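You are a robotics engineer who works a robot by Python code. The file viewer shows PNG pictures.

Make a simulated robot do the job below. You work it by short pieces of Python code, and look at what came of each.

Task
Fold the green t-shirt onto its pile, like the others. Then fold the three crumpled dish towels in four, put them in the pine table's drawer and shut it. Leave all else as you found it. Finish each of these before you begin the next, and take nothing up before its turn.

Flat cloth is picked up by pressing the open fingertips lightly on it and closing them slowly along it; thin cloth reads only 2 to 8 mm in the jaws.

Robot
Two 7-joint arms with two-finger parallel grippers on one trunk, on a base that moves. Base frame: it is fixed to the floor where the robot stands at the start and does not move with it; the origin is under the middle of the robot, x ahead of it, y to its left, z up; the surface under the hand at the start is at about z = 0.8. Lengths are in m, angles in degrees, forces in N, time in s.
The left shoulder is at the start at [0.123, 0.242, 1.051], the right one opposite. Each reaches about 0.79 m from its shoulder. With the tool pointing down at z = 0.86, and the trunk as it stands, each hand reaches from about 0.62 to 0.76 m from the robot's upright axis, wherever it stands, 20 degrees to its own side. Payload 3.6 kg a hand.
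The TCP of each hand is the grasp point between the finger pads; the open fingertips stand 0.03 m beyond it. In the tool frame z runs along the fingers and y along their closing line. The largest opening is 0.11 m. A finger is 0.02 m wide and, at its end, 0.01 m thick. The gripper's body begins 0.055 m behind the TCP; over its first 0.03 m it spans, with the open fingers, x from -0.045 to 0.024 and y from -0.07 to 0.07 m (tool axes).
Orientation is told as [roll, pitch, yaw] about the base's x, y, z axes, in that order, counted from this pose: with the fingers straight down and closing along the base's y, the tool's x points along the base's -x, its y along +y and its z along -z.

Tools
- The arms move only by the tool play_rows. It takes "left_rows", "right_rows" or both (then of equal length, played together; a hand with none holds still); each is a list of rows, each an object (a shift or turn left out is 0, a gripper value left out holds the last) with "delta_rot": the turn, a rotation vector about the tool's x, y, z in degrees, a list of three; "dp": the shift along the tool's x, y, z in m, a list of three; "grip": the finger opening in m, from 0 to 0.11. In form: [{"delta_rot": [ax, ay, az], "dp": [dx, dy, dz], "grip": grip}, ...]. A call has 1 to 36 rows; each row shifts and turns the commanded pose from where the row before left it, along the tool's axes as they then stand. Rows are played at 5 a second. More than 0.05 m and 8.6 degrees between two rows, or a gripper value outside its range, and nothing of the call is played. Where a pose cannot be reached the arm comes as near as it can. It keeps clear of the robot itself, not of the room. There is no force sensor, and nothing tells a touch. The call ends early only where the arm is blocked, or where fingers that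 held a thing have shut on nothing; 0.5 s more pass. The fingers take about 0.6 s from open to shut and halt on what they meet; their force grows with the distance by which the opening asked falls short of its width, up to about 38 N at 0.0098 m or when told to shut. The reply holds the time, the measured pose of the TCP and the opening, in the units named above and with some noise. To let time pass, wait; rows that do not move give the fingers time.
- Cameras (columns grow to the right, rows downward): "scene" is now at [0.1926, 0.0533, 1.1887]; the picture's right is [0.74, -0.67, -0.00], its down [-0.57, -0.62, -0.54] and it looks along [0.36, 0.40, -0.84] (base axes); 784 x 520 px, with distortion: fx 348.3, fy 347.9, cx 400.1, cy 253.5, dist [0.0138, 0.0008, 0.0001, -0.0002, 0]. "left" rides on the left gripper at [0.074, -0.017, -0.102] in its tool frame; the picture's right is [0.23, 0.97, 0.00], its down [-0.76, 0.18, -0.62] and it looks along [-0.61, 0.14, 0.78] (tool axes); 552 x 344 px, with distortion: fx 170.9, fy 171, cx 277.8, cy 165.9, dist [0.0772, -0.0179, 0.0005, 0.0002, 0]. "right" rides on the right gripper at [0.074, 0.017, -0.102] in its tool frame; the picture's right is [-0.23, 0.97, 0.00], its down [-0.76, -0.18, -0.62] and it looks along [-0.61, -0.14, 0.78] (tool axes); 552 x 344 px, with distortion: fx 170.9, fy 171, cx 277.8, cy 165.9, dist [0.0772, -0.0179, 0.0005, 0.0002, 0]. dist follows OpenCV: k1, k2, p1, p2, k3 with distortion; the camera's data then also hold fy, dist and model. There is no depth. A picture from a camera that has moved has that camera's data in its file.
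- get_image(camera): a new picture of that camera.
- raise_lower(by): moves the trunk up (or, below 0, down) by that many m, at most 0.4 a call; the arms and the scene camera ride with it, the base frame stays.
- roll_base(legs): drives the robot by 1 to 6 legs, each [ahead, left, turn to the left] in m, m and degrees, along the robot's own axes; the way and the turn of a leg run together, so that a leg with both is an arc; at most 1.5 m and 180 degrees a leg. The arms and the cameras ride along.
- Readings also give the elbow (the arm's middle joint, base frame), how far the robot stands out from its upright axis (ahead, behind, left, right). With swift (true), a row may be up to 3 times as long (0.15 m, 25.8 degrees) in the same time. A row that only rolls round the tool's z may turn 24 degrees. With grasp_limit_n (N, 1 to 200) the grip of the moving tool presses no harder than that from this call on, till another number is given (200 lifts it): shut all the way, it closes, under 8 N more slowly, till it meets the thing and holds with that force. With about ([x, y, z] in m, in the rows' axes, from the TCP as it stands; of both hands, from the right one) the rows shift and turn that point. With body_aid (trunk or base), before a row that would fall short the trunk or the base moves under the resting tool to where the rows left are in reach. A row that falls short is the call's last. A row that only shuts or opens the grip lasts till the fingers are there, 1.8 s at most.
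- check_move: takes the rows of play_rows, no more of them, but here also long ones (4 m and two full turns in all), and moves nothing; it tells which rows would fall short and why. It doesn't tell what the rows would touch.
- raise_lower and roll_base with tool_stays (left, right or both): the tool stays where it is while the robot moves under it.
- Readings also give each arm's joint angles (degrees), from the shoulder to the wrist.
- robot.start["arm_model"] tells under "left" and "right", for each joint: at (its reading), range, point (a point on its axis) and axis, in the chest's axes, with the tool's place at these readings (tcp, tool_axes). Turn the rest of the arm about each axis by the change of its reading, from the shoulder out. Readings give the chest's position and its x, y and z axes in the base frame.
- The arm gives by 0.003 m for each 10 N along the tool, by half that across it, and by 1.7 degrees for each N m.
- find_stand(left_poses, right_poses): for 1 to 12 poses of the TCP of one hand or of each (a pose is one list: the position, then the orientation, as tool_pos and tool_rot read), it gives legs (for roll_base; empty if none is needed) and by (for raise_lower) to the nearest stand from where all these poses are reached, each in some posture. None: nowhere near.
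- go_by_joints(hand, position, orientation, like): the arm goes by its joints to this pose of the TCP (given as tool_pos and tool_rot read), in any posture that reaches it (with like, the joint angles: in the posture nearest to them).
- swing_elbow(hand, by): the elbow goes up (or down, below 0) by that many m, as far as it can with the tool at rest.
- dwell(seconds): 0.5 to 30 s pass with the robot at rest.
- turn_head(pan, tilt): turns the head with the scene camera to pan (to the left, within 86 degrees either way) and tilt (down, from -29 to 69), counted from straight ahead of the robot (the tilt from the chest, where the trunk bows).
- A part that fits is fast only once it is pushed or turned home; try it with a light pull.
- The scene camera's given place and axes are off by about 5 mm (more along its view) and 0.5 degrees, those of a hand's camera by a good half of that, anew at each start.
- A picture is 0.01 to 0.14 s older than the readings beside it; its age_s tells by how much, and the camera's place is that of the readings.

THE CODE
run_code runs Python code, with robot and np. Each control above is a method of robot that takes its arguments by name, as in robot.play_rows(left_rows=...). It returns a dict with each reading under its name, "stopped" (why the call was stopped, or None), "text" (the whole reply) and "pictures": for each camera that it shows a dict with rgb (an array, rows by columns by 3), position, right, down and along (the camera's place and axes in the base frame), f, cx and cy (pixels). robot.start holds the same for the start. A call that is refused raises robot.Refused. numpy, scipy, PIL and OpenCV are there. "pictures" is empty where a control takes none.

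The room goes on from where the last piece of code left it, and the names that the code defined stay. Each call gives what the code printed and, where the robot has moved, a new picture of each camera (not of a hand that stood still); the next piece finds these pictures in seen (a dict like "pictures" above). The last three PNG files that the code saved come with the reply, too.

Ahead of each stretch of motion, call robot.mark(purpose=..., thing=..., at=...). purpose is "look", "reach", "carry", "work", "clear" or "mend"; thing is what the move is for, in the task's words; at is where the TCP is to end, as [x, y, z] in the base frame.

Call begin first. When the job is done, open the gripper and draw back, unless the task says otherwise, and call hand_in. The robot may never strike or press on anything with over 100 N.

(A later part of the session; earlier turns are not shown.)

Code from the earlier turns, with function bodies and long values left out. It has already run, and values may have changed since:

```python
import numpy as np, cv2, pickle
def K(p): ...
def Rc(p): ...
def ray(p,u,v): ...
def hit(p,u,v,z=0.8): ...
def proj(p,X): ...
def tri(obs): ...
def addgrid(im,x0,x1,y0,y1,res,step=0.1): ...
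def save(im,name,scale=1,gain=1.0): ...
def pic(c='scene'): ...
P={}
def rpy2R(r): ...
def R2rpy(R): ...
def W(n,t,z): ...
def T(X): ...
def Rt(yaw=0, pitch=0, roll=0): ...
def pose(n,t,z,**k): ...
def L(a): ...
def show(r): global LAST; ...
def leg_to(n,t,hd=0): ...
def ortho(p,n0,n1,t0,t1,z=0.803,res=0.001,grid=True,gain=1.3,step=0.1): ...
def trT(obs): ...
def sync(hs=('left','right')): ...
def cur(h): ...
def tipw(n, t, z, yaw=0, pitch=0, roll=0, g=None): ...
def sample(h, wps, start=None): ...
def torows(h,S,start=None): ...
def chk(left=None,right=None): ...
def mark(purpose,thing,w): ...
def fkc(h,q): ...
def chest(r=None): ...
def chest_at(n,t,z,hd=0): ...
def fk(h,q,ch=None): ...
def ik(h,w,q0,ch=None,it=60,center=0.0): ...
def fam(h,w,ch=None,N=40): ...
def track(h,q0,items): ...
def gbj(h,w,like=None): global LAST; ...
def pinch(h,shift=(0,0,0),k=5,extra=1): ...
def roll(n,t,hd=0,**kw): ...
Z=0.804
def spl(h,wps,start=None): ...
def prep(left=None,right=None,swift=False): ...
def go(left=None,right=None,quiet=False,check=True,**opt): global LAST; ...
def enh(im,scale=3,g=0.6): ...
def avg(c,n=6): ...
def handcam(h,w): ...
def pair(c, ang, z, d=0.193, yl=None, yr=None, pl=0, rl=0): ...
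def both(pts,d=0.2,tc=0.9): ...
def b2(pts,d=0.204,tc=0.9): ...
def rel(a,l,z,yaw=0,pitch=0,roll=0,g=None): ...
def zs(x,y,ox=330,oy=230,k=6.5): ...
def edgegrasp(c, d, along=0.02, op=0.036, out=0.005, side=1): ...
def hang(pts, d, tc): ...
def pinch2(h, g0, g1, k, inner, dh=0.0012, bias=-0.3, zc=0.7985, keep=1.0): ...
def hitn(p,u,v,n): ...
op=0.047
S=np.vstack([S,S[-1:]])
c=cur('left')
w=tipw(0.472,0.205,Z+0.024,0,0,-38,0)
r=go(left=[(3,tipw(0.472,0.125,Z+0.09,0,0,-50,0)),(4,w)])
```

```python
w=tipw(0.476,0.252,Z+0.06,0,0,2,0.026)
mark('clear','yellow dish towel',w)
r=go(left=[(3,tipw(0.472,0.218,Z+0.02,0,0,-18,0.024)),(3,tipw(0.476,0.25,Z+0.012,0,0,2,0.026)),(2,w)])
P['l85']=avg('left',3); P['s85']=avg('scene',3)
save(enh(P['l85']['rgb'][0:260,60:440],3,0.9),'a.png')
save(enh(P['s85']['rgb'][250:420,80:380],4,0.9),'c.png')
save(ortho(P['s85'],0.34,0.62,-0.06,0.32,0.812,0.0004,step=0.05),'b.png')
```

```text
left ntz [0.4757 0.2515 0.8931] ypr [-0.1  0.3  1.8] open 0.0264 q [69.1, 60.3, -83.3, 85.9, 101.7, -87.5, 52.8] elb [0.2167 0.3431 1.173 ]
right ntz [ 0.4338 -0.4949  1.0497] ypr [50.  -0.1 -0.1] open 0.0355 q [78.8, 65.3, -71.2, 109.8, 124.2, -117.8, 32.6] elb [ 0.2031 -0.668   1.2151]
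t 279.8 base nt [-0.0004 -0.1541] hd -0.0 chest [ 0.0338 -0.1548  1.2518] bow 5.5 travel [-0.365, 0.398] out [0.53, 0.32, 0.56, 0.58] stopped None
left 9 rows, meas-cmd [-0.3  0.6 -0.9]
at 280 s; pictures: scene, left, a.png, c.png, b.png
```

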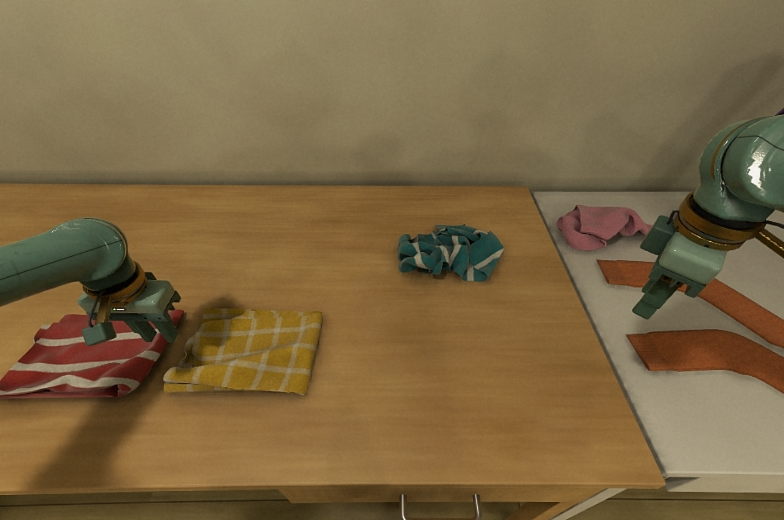

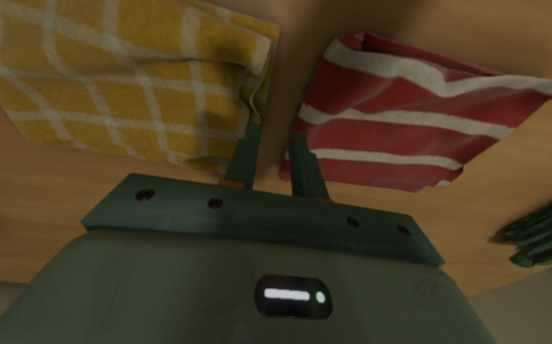

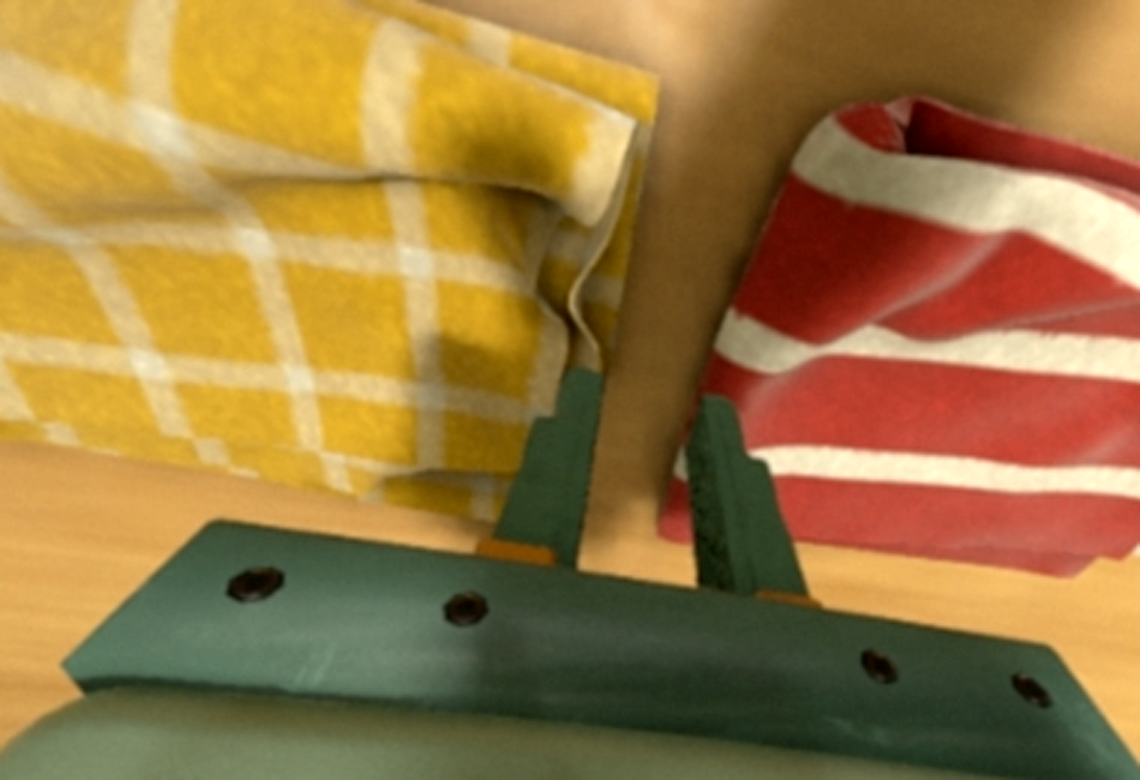

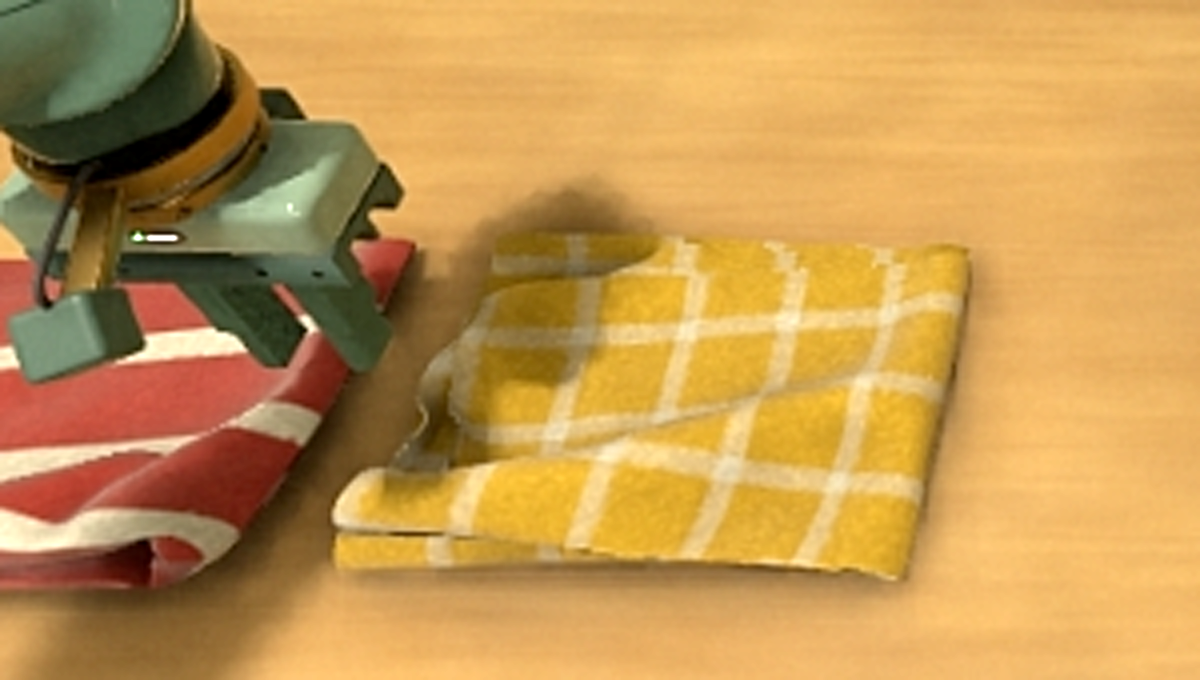

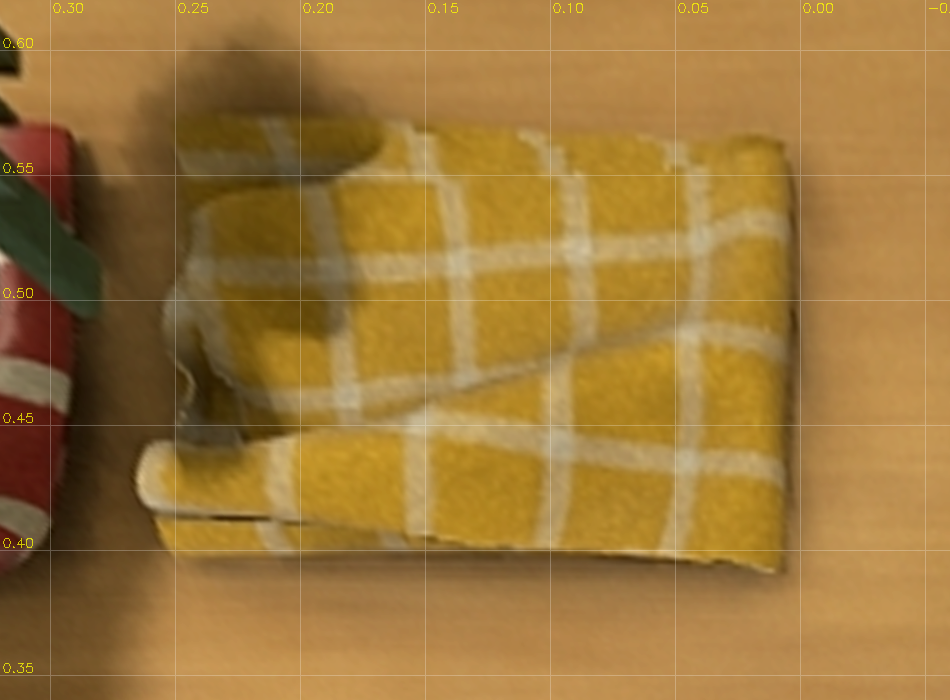

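```python
P['l85']=avg('left',10); P['s85']=avg('scene',10)
save(enh(P['l85']['rgb'][100:200,130:290],8,0.8),'a.png')
save(enh(P['s85']['rgb'][295:370,165:280],11,0.7),'c.png')
```

```text
at 280 s; pictures: a.png, c.png
```

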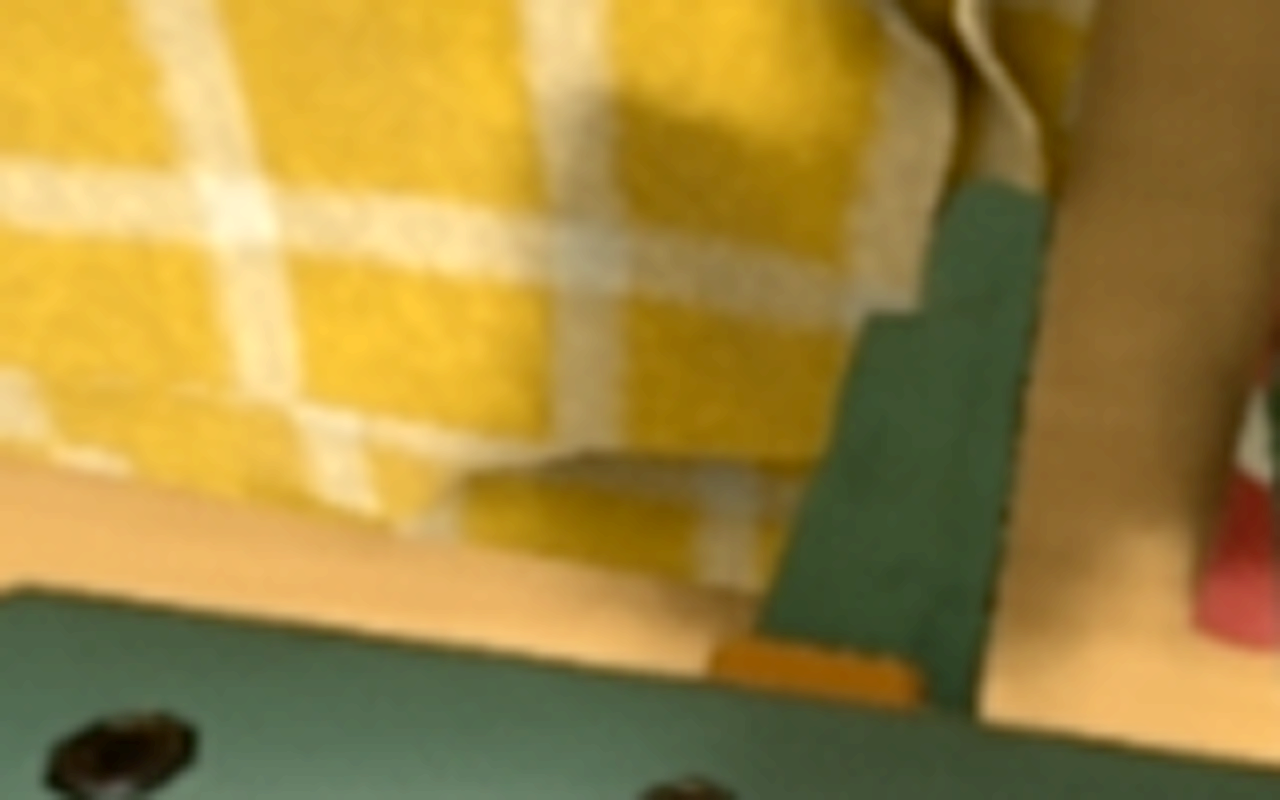

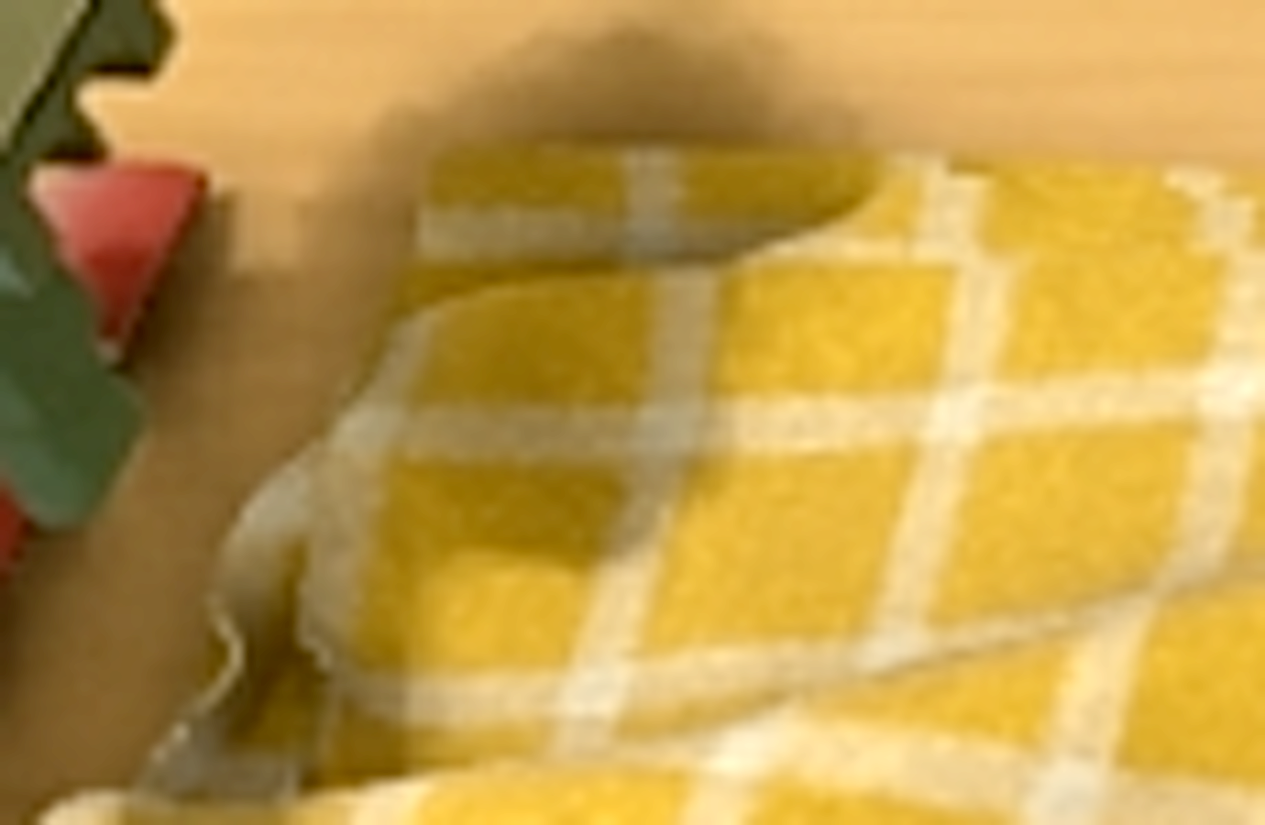

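```python
save(enh(P['l85']['rgb'][20:150,170:300],9,0.8),'a.png')
save(enh(P['s85']['rgb'][310:400,155:235],13,0.7),'c.png')
for a,b in [((185,346.8),(260,117.5)),((186.7,354.5),(250.5,101.5)),((192.6,351.8),(249,108)),((202,324),(231,156))]:
    trT([(P['s85'],*a),(P['l85'],*b)])
print('layer2 edge',T(hit(P['l85'],267,105,0.806)),T(hit(P['l85'],279,25,0.81)))
```

```text
[0.4695 0.2348 0.8378] [array([ 0.2, -0.4]), array([ 0.3, -0.8])]
[0.4553 0.2247 0.8383] [array([ 0.6, -1.2]), array([ 0.9, -2.3])]
[0.4659 0.2234 0.8279] [array([ 0.4, -0.9]), array([ 0.6, -1.6])]
[0.5069 0.2128 0.8549] [array([-0. , -0.6]), array([ 0.1, -1. ])]
layer2 edge [0.4687 0.2405 0.806 ] [0.4027 0.2382 0.81  ]
at 280 s; pictures: a.png, c.png
```

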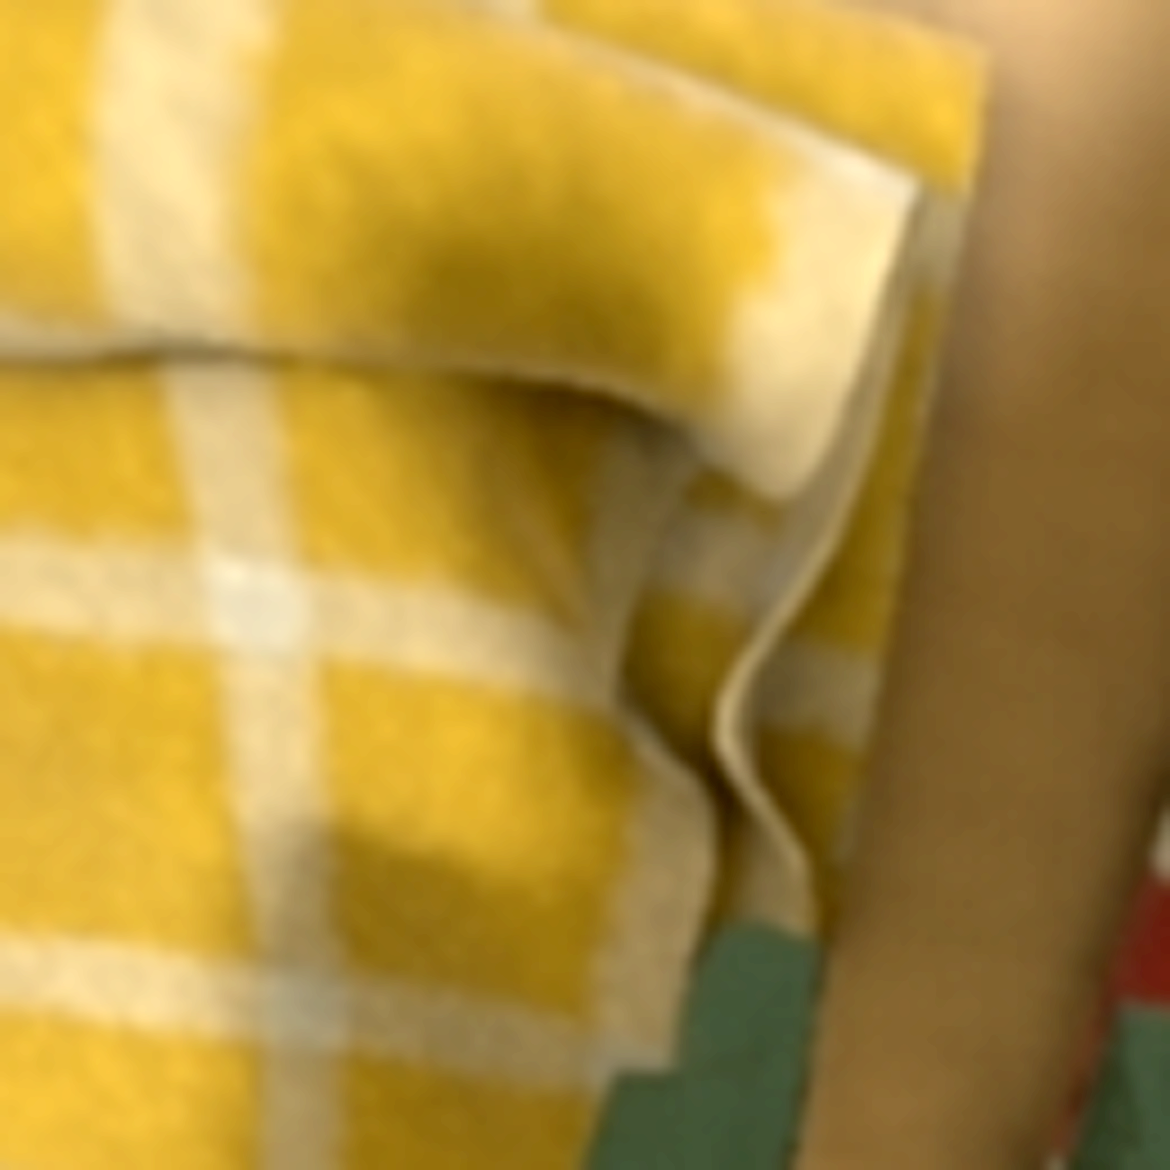

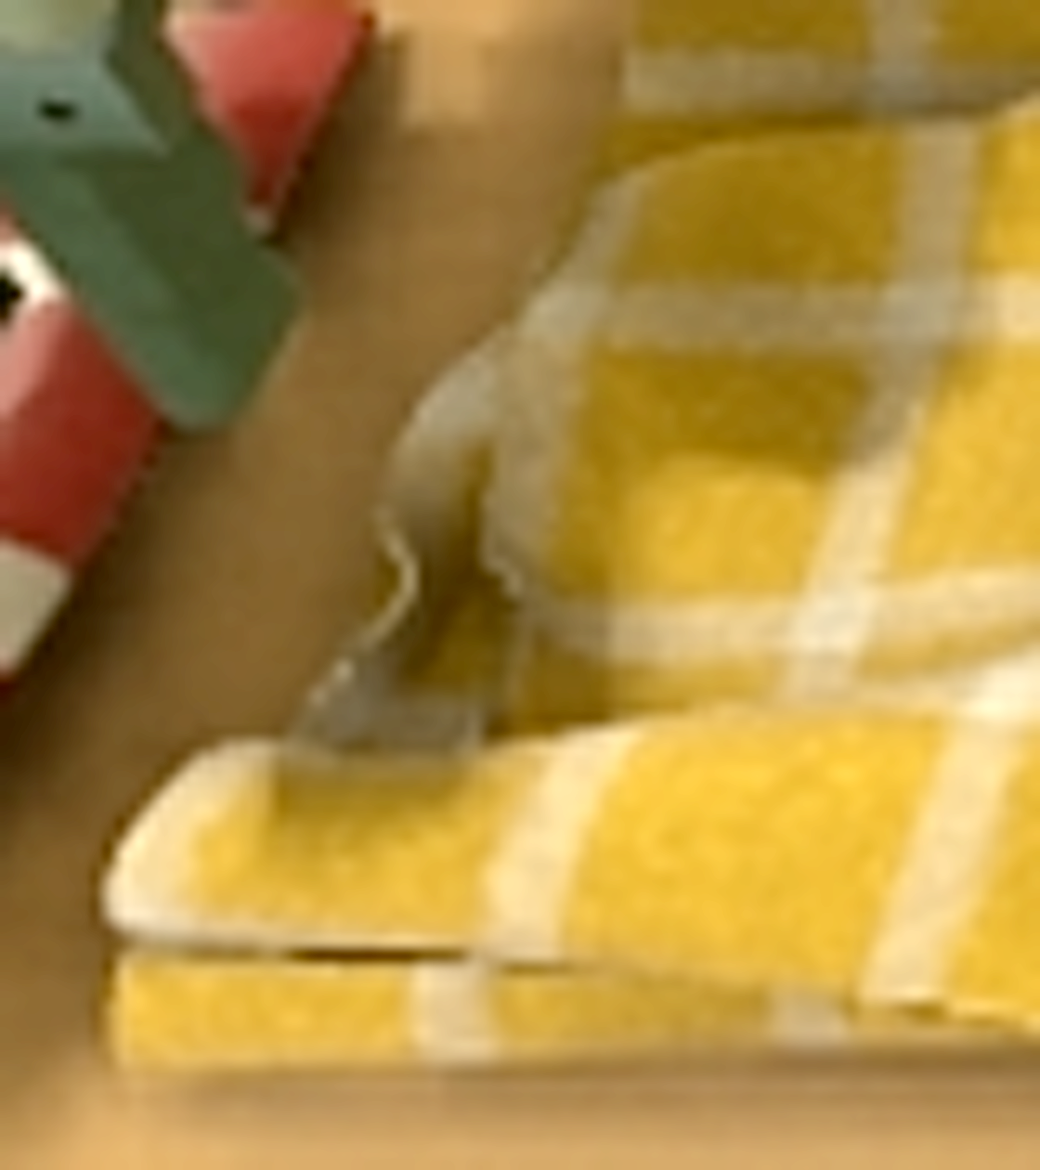

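```python
w=tipw(0.483,0.212,Z+0.0235,0,0,-37,0.036)
mark('mend','yellow dish towel',w)
r=go(left=[(4,tipw(0.483,0.243,Z+0.036,0,0,-33,0.036)),(2,tipw(0.483,0.233,Z+0.0245,0,0,-37,0.036)),(2,w)])
P['l86']=avg('left',4); P['s86']=avg('scene',4)
save(enh(P['l86']['rgb'][20:220,150:400],5,0.8),'a.png')
save(enh(P['s86']['rgb'][295:400,130:270],9,0.7),'c.png')
```

```text
left ntz [0.4821 0.2309 0.8505] ypr [ -0.2   0.1 -36.8] open 0.0354 q [56.7, 53.9, -72.4, 56.4, 142.7, -83.0, 9.6] elb [0.2207 0.3224 1.1271]
right ntz [ 0.4338 -0.4947  1.0499] ypr [50.  -0.1 -0.1] open 0.0355 q [79.0, 65.4, -71.2, 109.9, 124.5, -118.0, 32.8] elb [ 0.204  -0.6683  1.2141]
t 282.1 base nt [-0.0004 -0.1541] hd -0.0 chest [ 0.0341 -0.1544  1.2506] bow 5.5 travel [-0.365, 0.398] out [0.53, 0.32, 0.56, 0.58] stopped None
left 9 rows, meas-cmd [-0.9  0.9 -1. ]
at 282 s; pictures: scene, left, a.png, c.png
```

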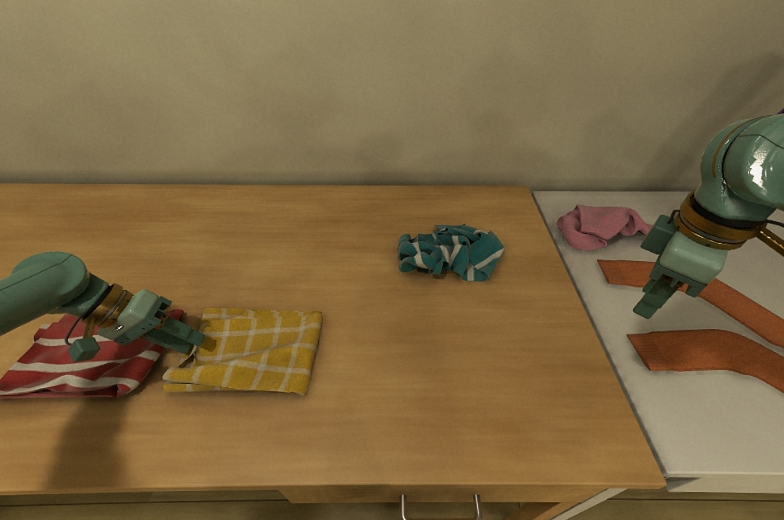

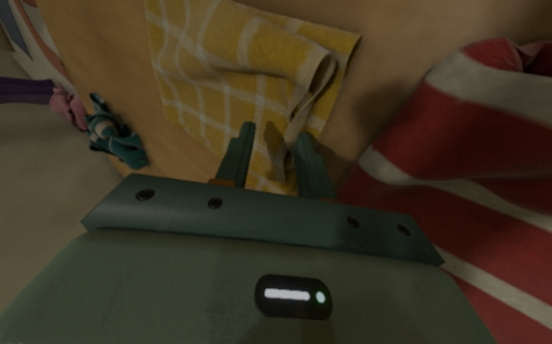

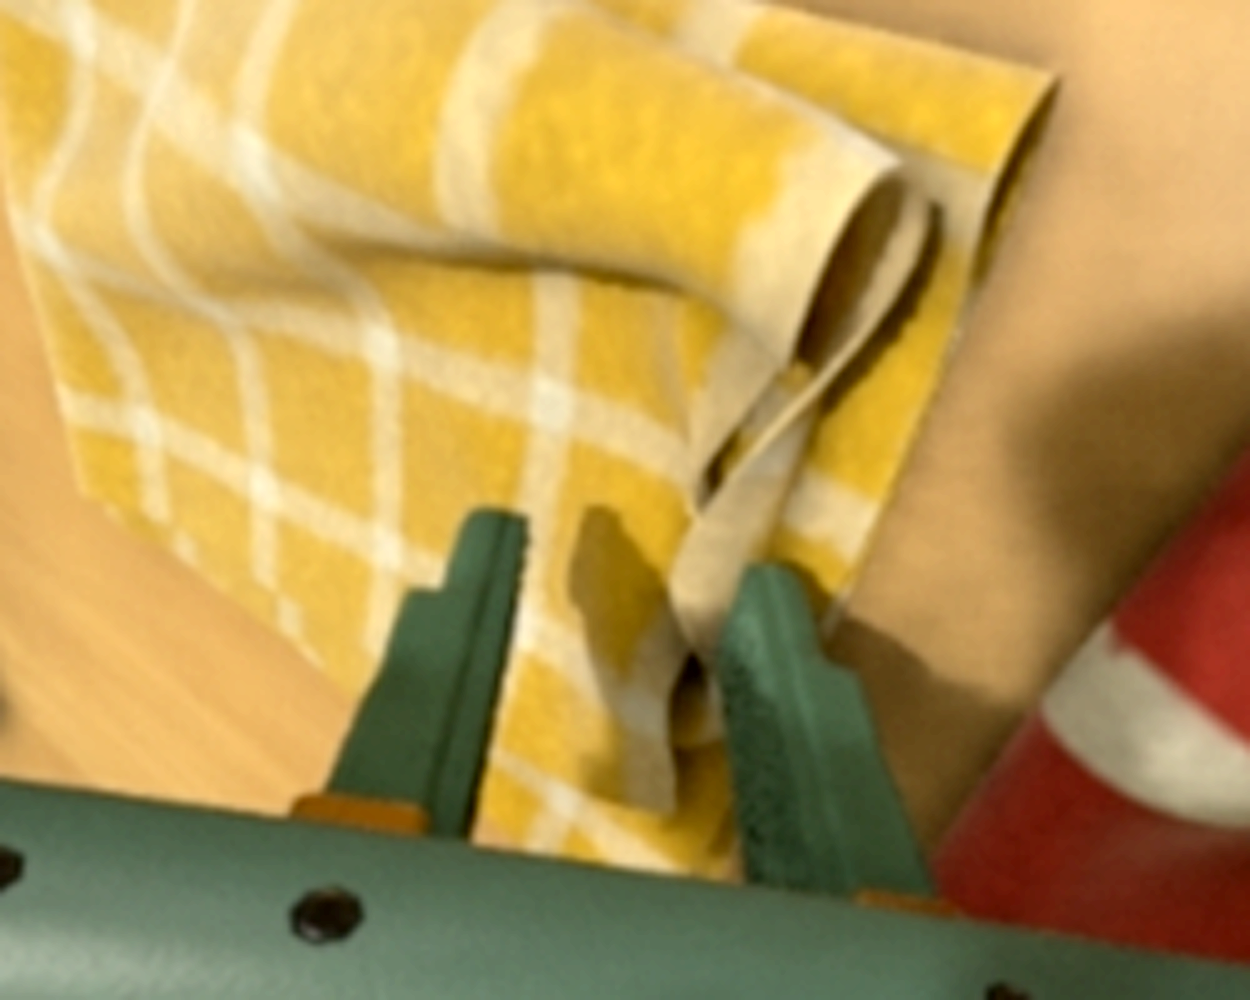

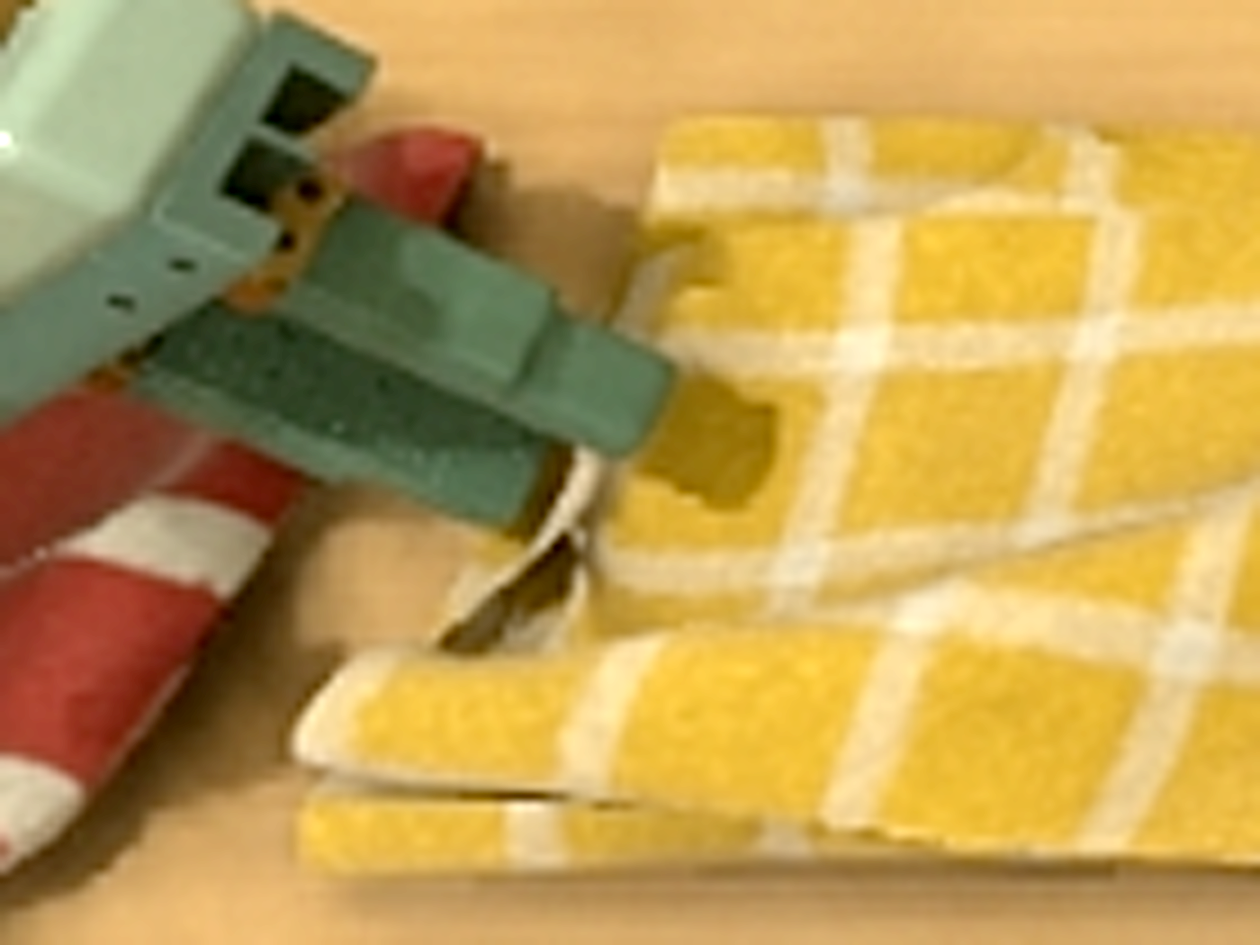

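```python
r=go(left=[(3,tipw(0.483,0.207,0.8135,0,0,-15,0.031)),(4,tipw(0.483,0.196,0.8095,0,0,-12,0.0)),(1,tipw(0.483,0.196,0.8095,0,0,-12,0.0))],quiet=True)
print(r['left_opening'])
P['l87']=avg('left',2)
if r['left_opening']>0.001:
    w=tipw(0.487,0.182,Z+0.075,0,12,-30,0)
    mark('mend','yellow dish towel',w)
    r=go(left=[(4,w)])
P['l88']=avg('left',4); P['s88']=avg('scene',4)
save(enh(P['l87']['rgb'][20:220,150:400],4,0.8),'a.png')
save(enh(P['l88']['rgb'][20:220,150:400],4,0.8),'b.png')
save(enh(P['s88']['rgb'][270:400,130:330],7,0.7),'c.png')
```

```text
0.0012
left ntz [0.4811 0.198  0.9035] ypr [ -0.1  12.  -29.8] open 0.001 q [58.4, 65.7, -73.2, 85.8, 123.3, -63.0, 19.8] elb [0.1828 0.3592 1.1631]
right ntz [ 0.4338 -0.4949  1.0498] ypr [50.  -0.1 -0.1] open 0.0355 q [79.0, 65.4, -71.2, 109.9, 124.5, -118.0, 32.8] elb [ 0.2039 -0.6694  1.214 ]
t 285.2 base nt [-0.0004 -0.1541] hd -0.0 chest [ 0.0342 -0.1546  1.2506] bow 5.5 travel [-0.365, 0.398] out [0.52, 0.32, 0.58, 0.58] stopped None
left 4 rows, meas-cmd [-0.5  1.  -0.9]
at 285 s; pictures: scene, left, a.png, b.png, c.png
```

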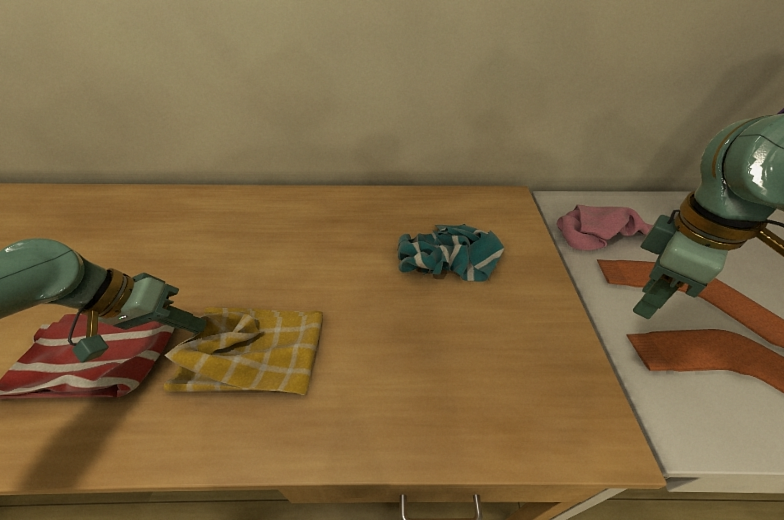

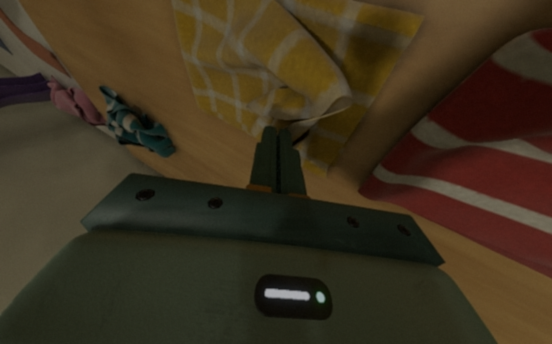

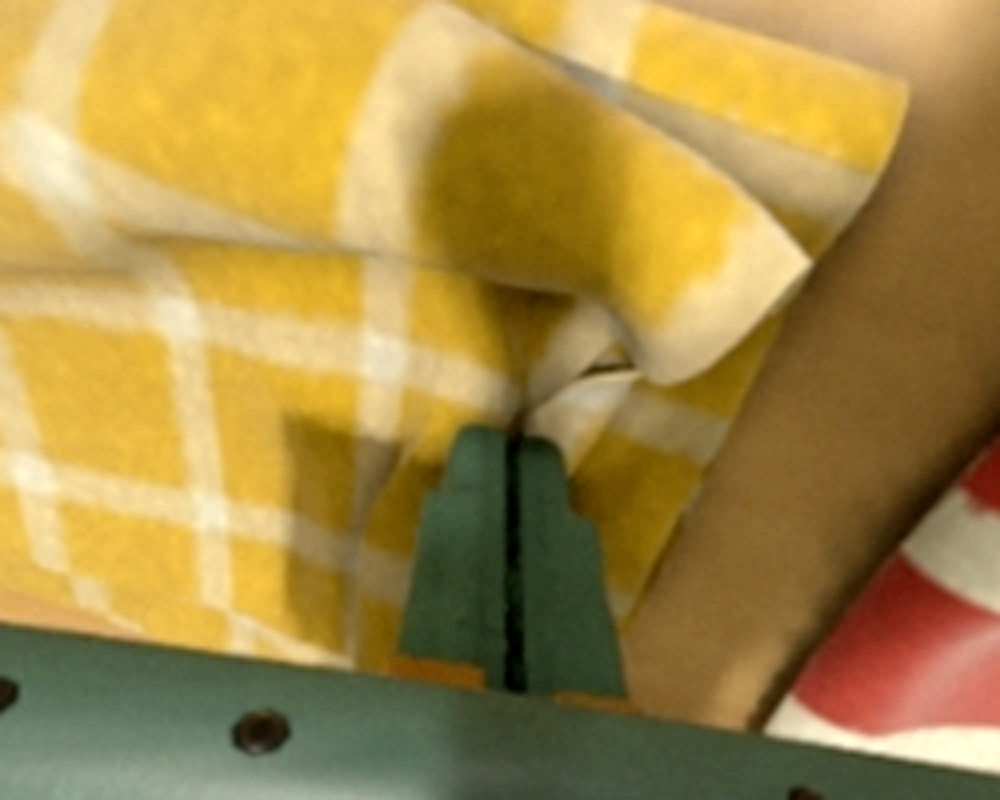

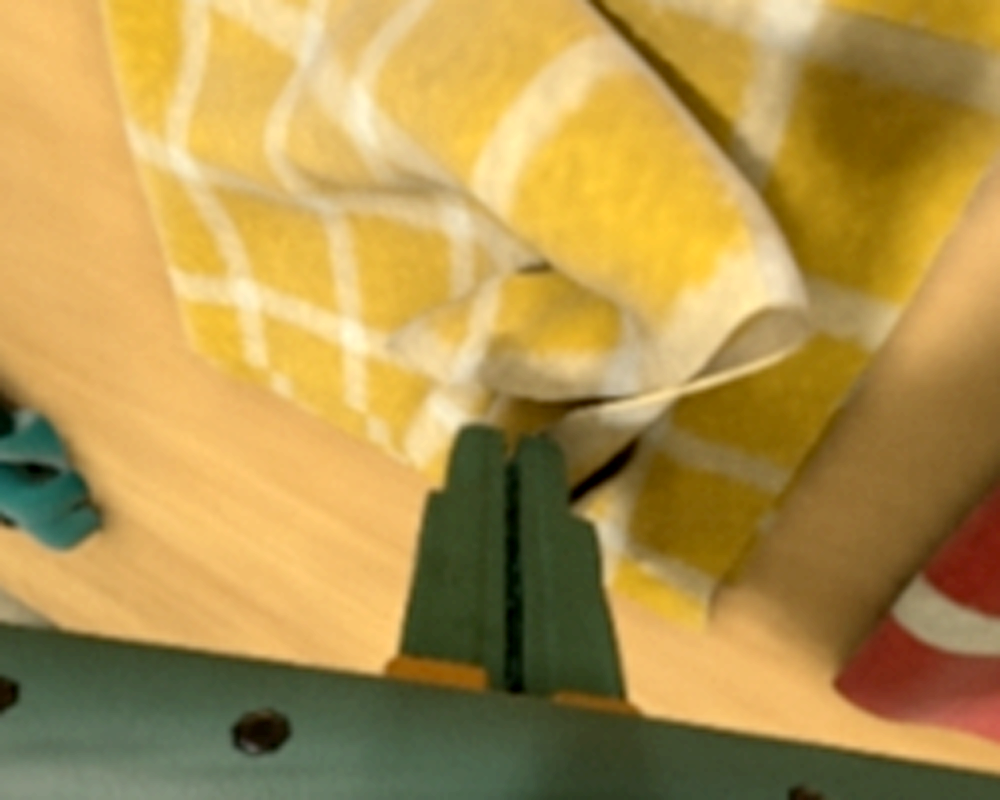

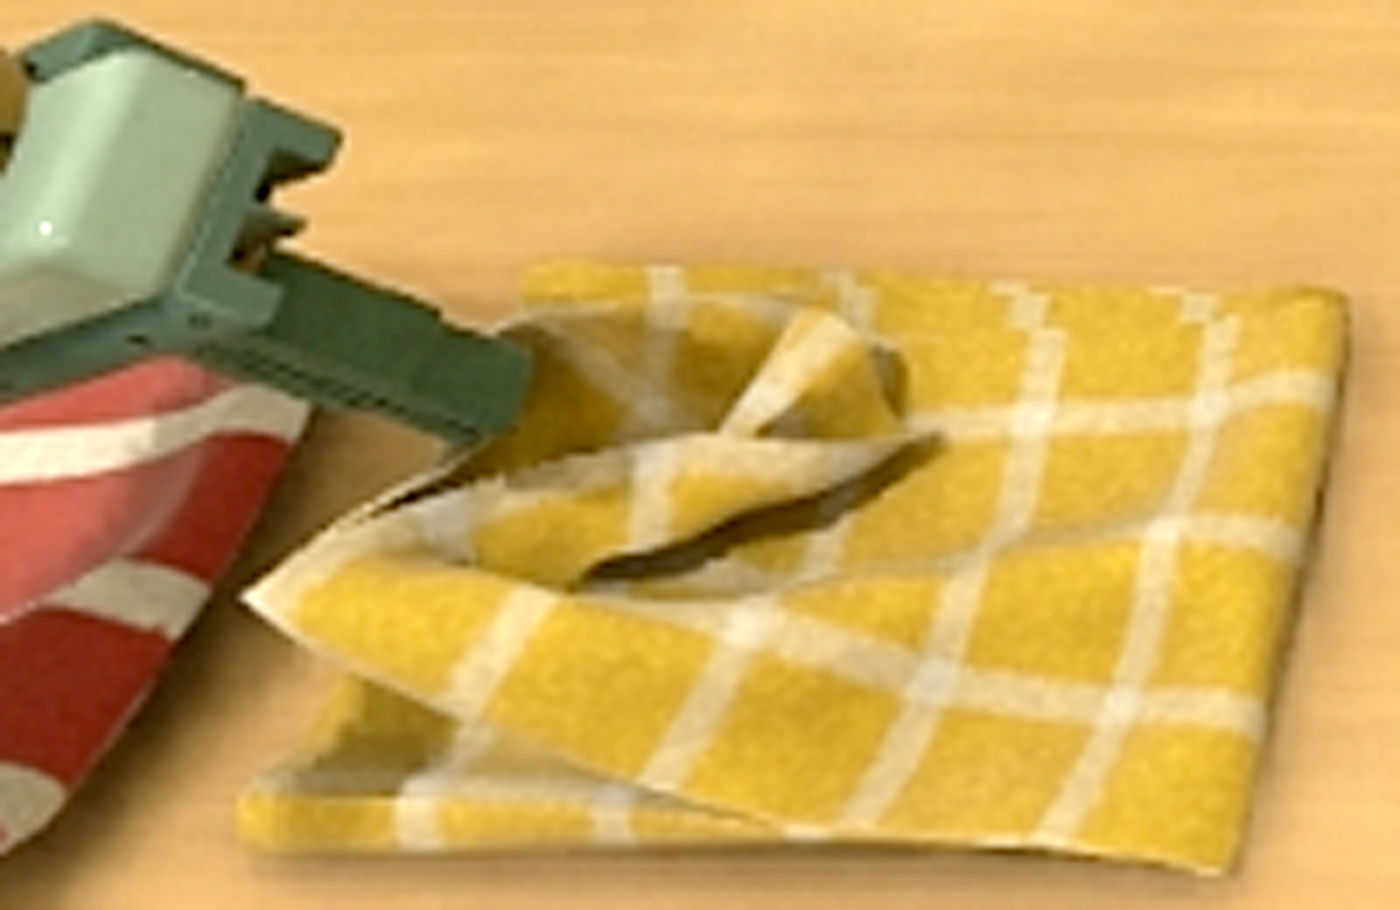

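```python
P['l88']=avg('left',10); P['s88']=avg('scene',10); P['r88']=avg('right',6)
save(enh(P['l88']['rgb'][80:200,210:370],8,0.7),'a.png')
save(enh(P['s88']['rgb'][295:365,175:285],12,0.6),'b.png')
save(enh(P['r88']['rgb'][130:290,380:552],7,0.7),'c.png')
```

```text
at 285 s; pictures: a.png, b.png, c.png
```

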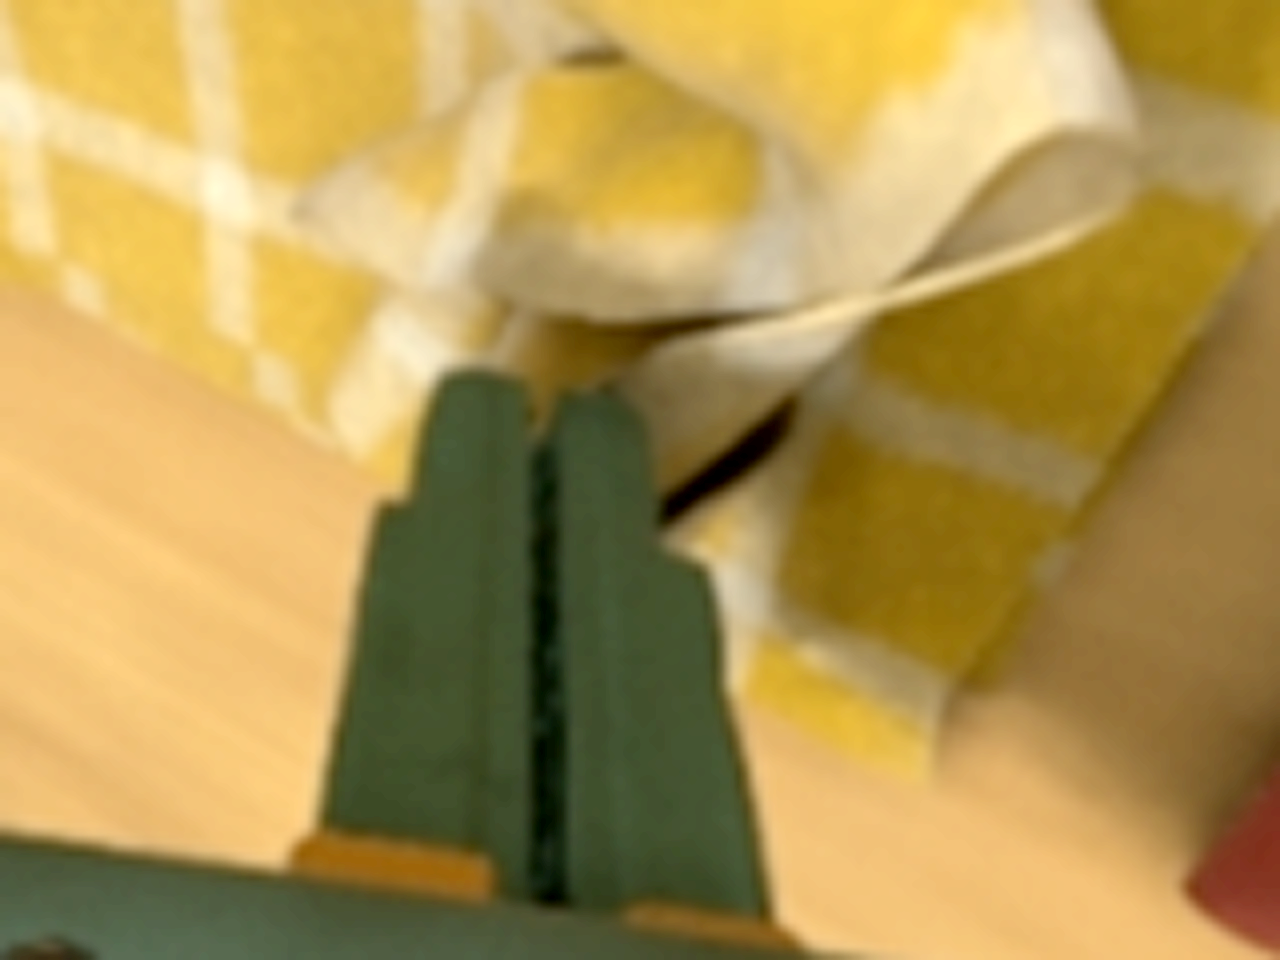

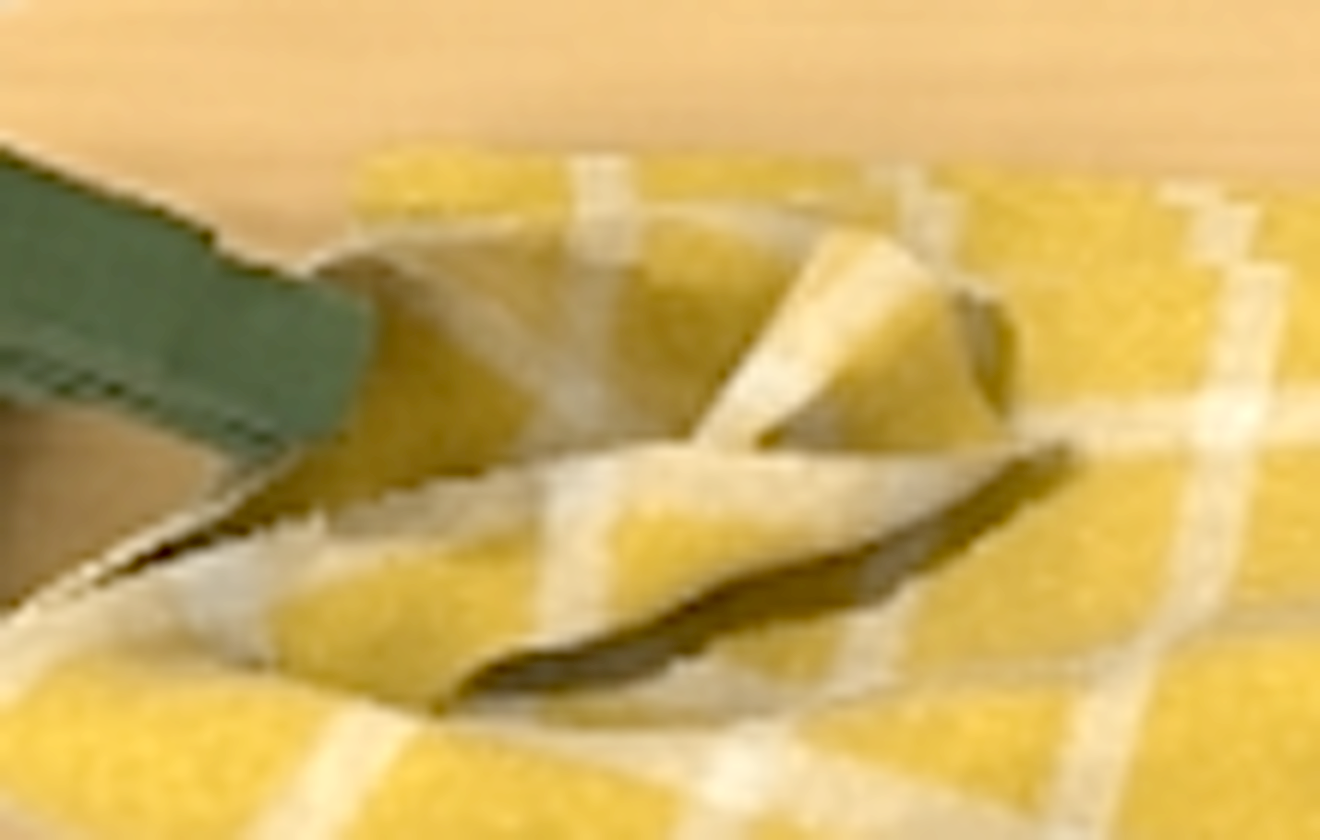

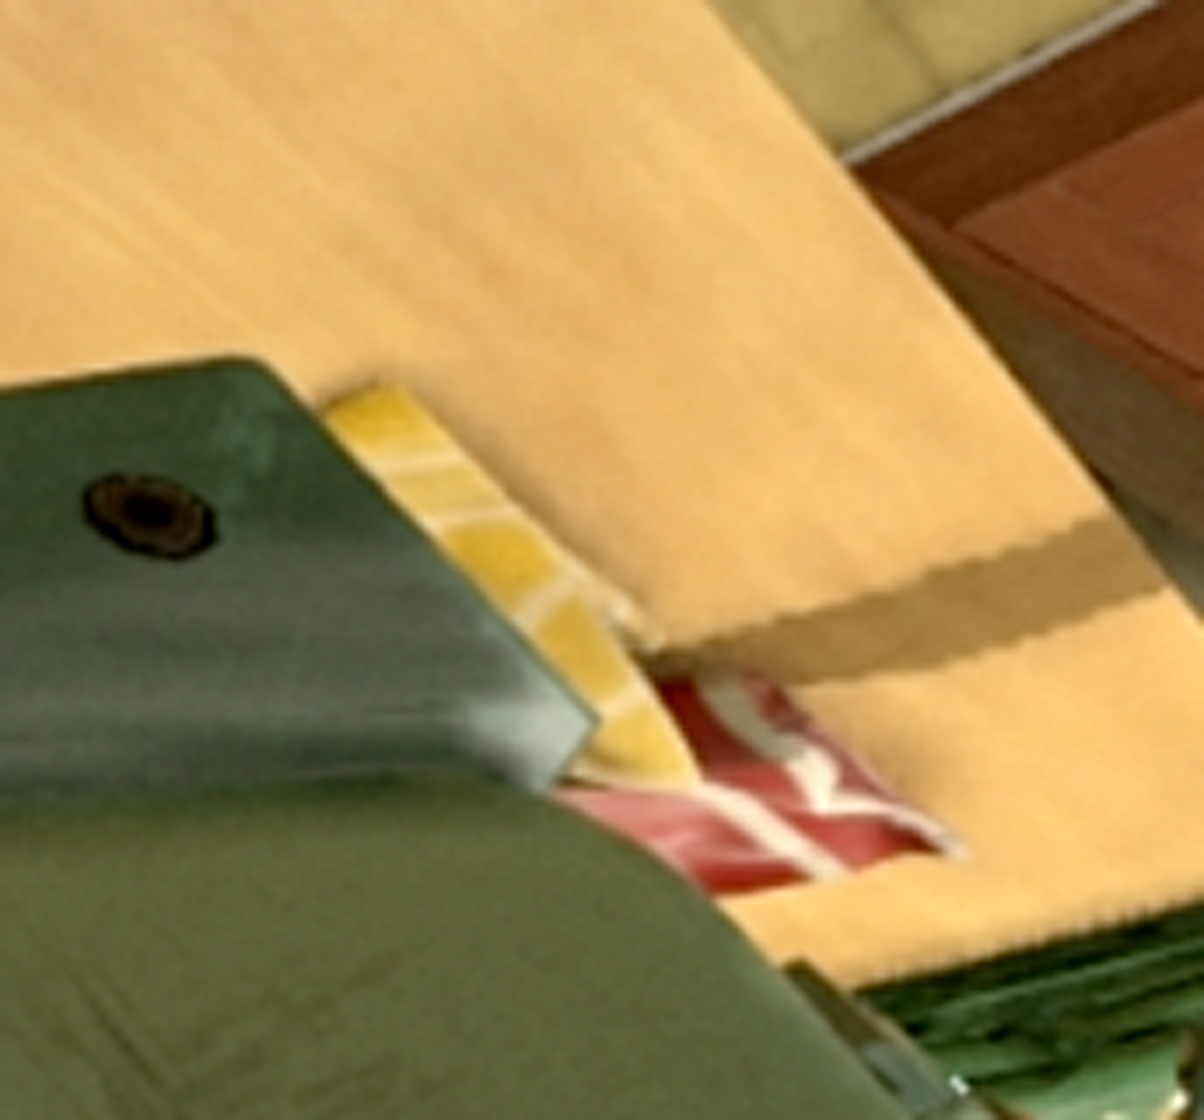

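```python
im=enh(P['l88']['rgb'][80:200,210:370],8,0.55).copy()
def pj(p,x): 
    r=proj(p,W(*x)); return np.array(r).ravel()[:2]
for x,c in [((0.487,0.182,0.879),'a'),((0.487,0.182,0.85),'b'),((0.487,0.182,0.82),'c'),((0.487,0.182,0.805),'d'),((0.52,0.182,0.85),'e'),((0.52,0.182,0.805),'f'),((0.55,0.2,0.805),'g'),((0.5,0.2,0.805),'h')]:
    u,v=pj(P['l88'],x); u=int((u-210+.5)*8); v=int((v-80+.5)*8)
    cv2.circle(im,(u,v),6,(255,0,0),-1); cv2.putText(im,c,(u+8,v),0,1,(255,0,0),2)
save(im,'a.png')
```

```text
at 285 s; pictures: a.png
```

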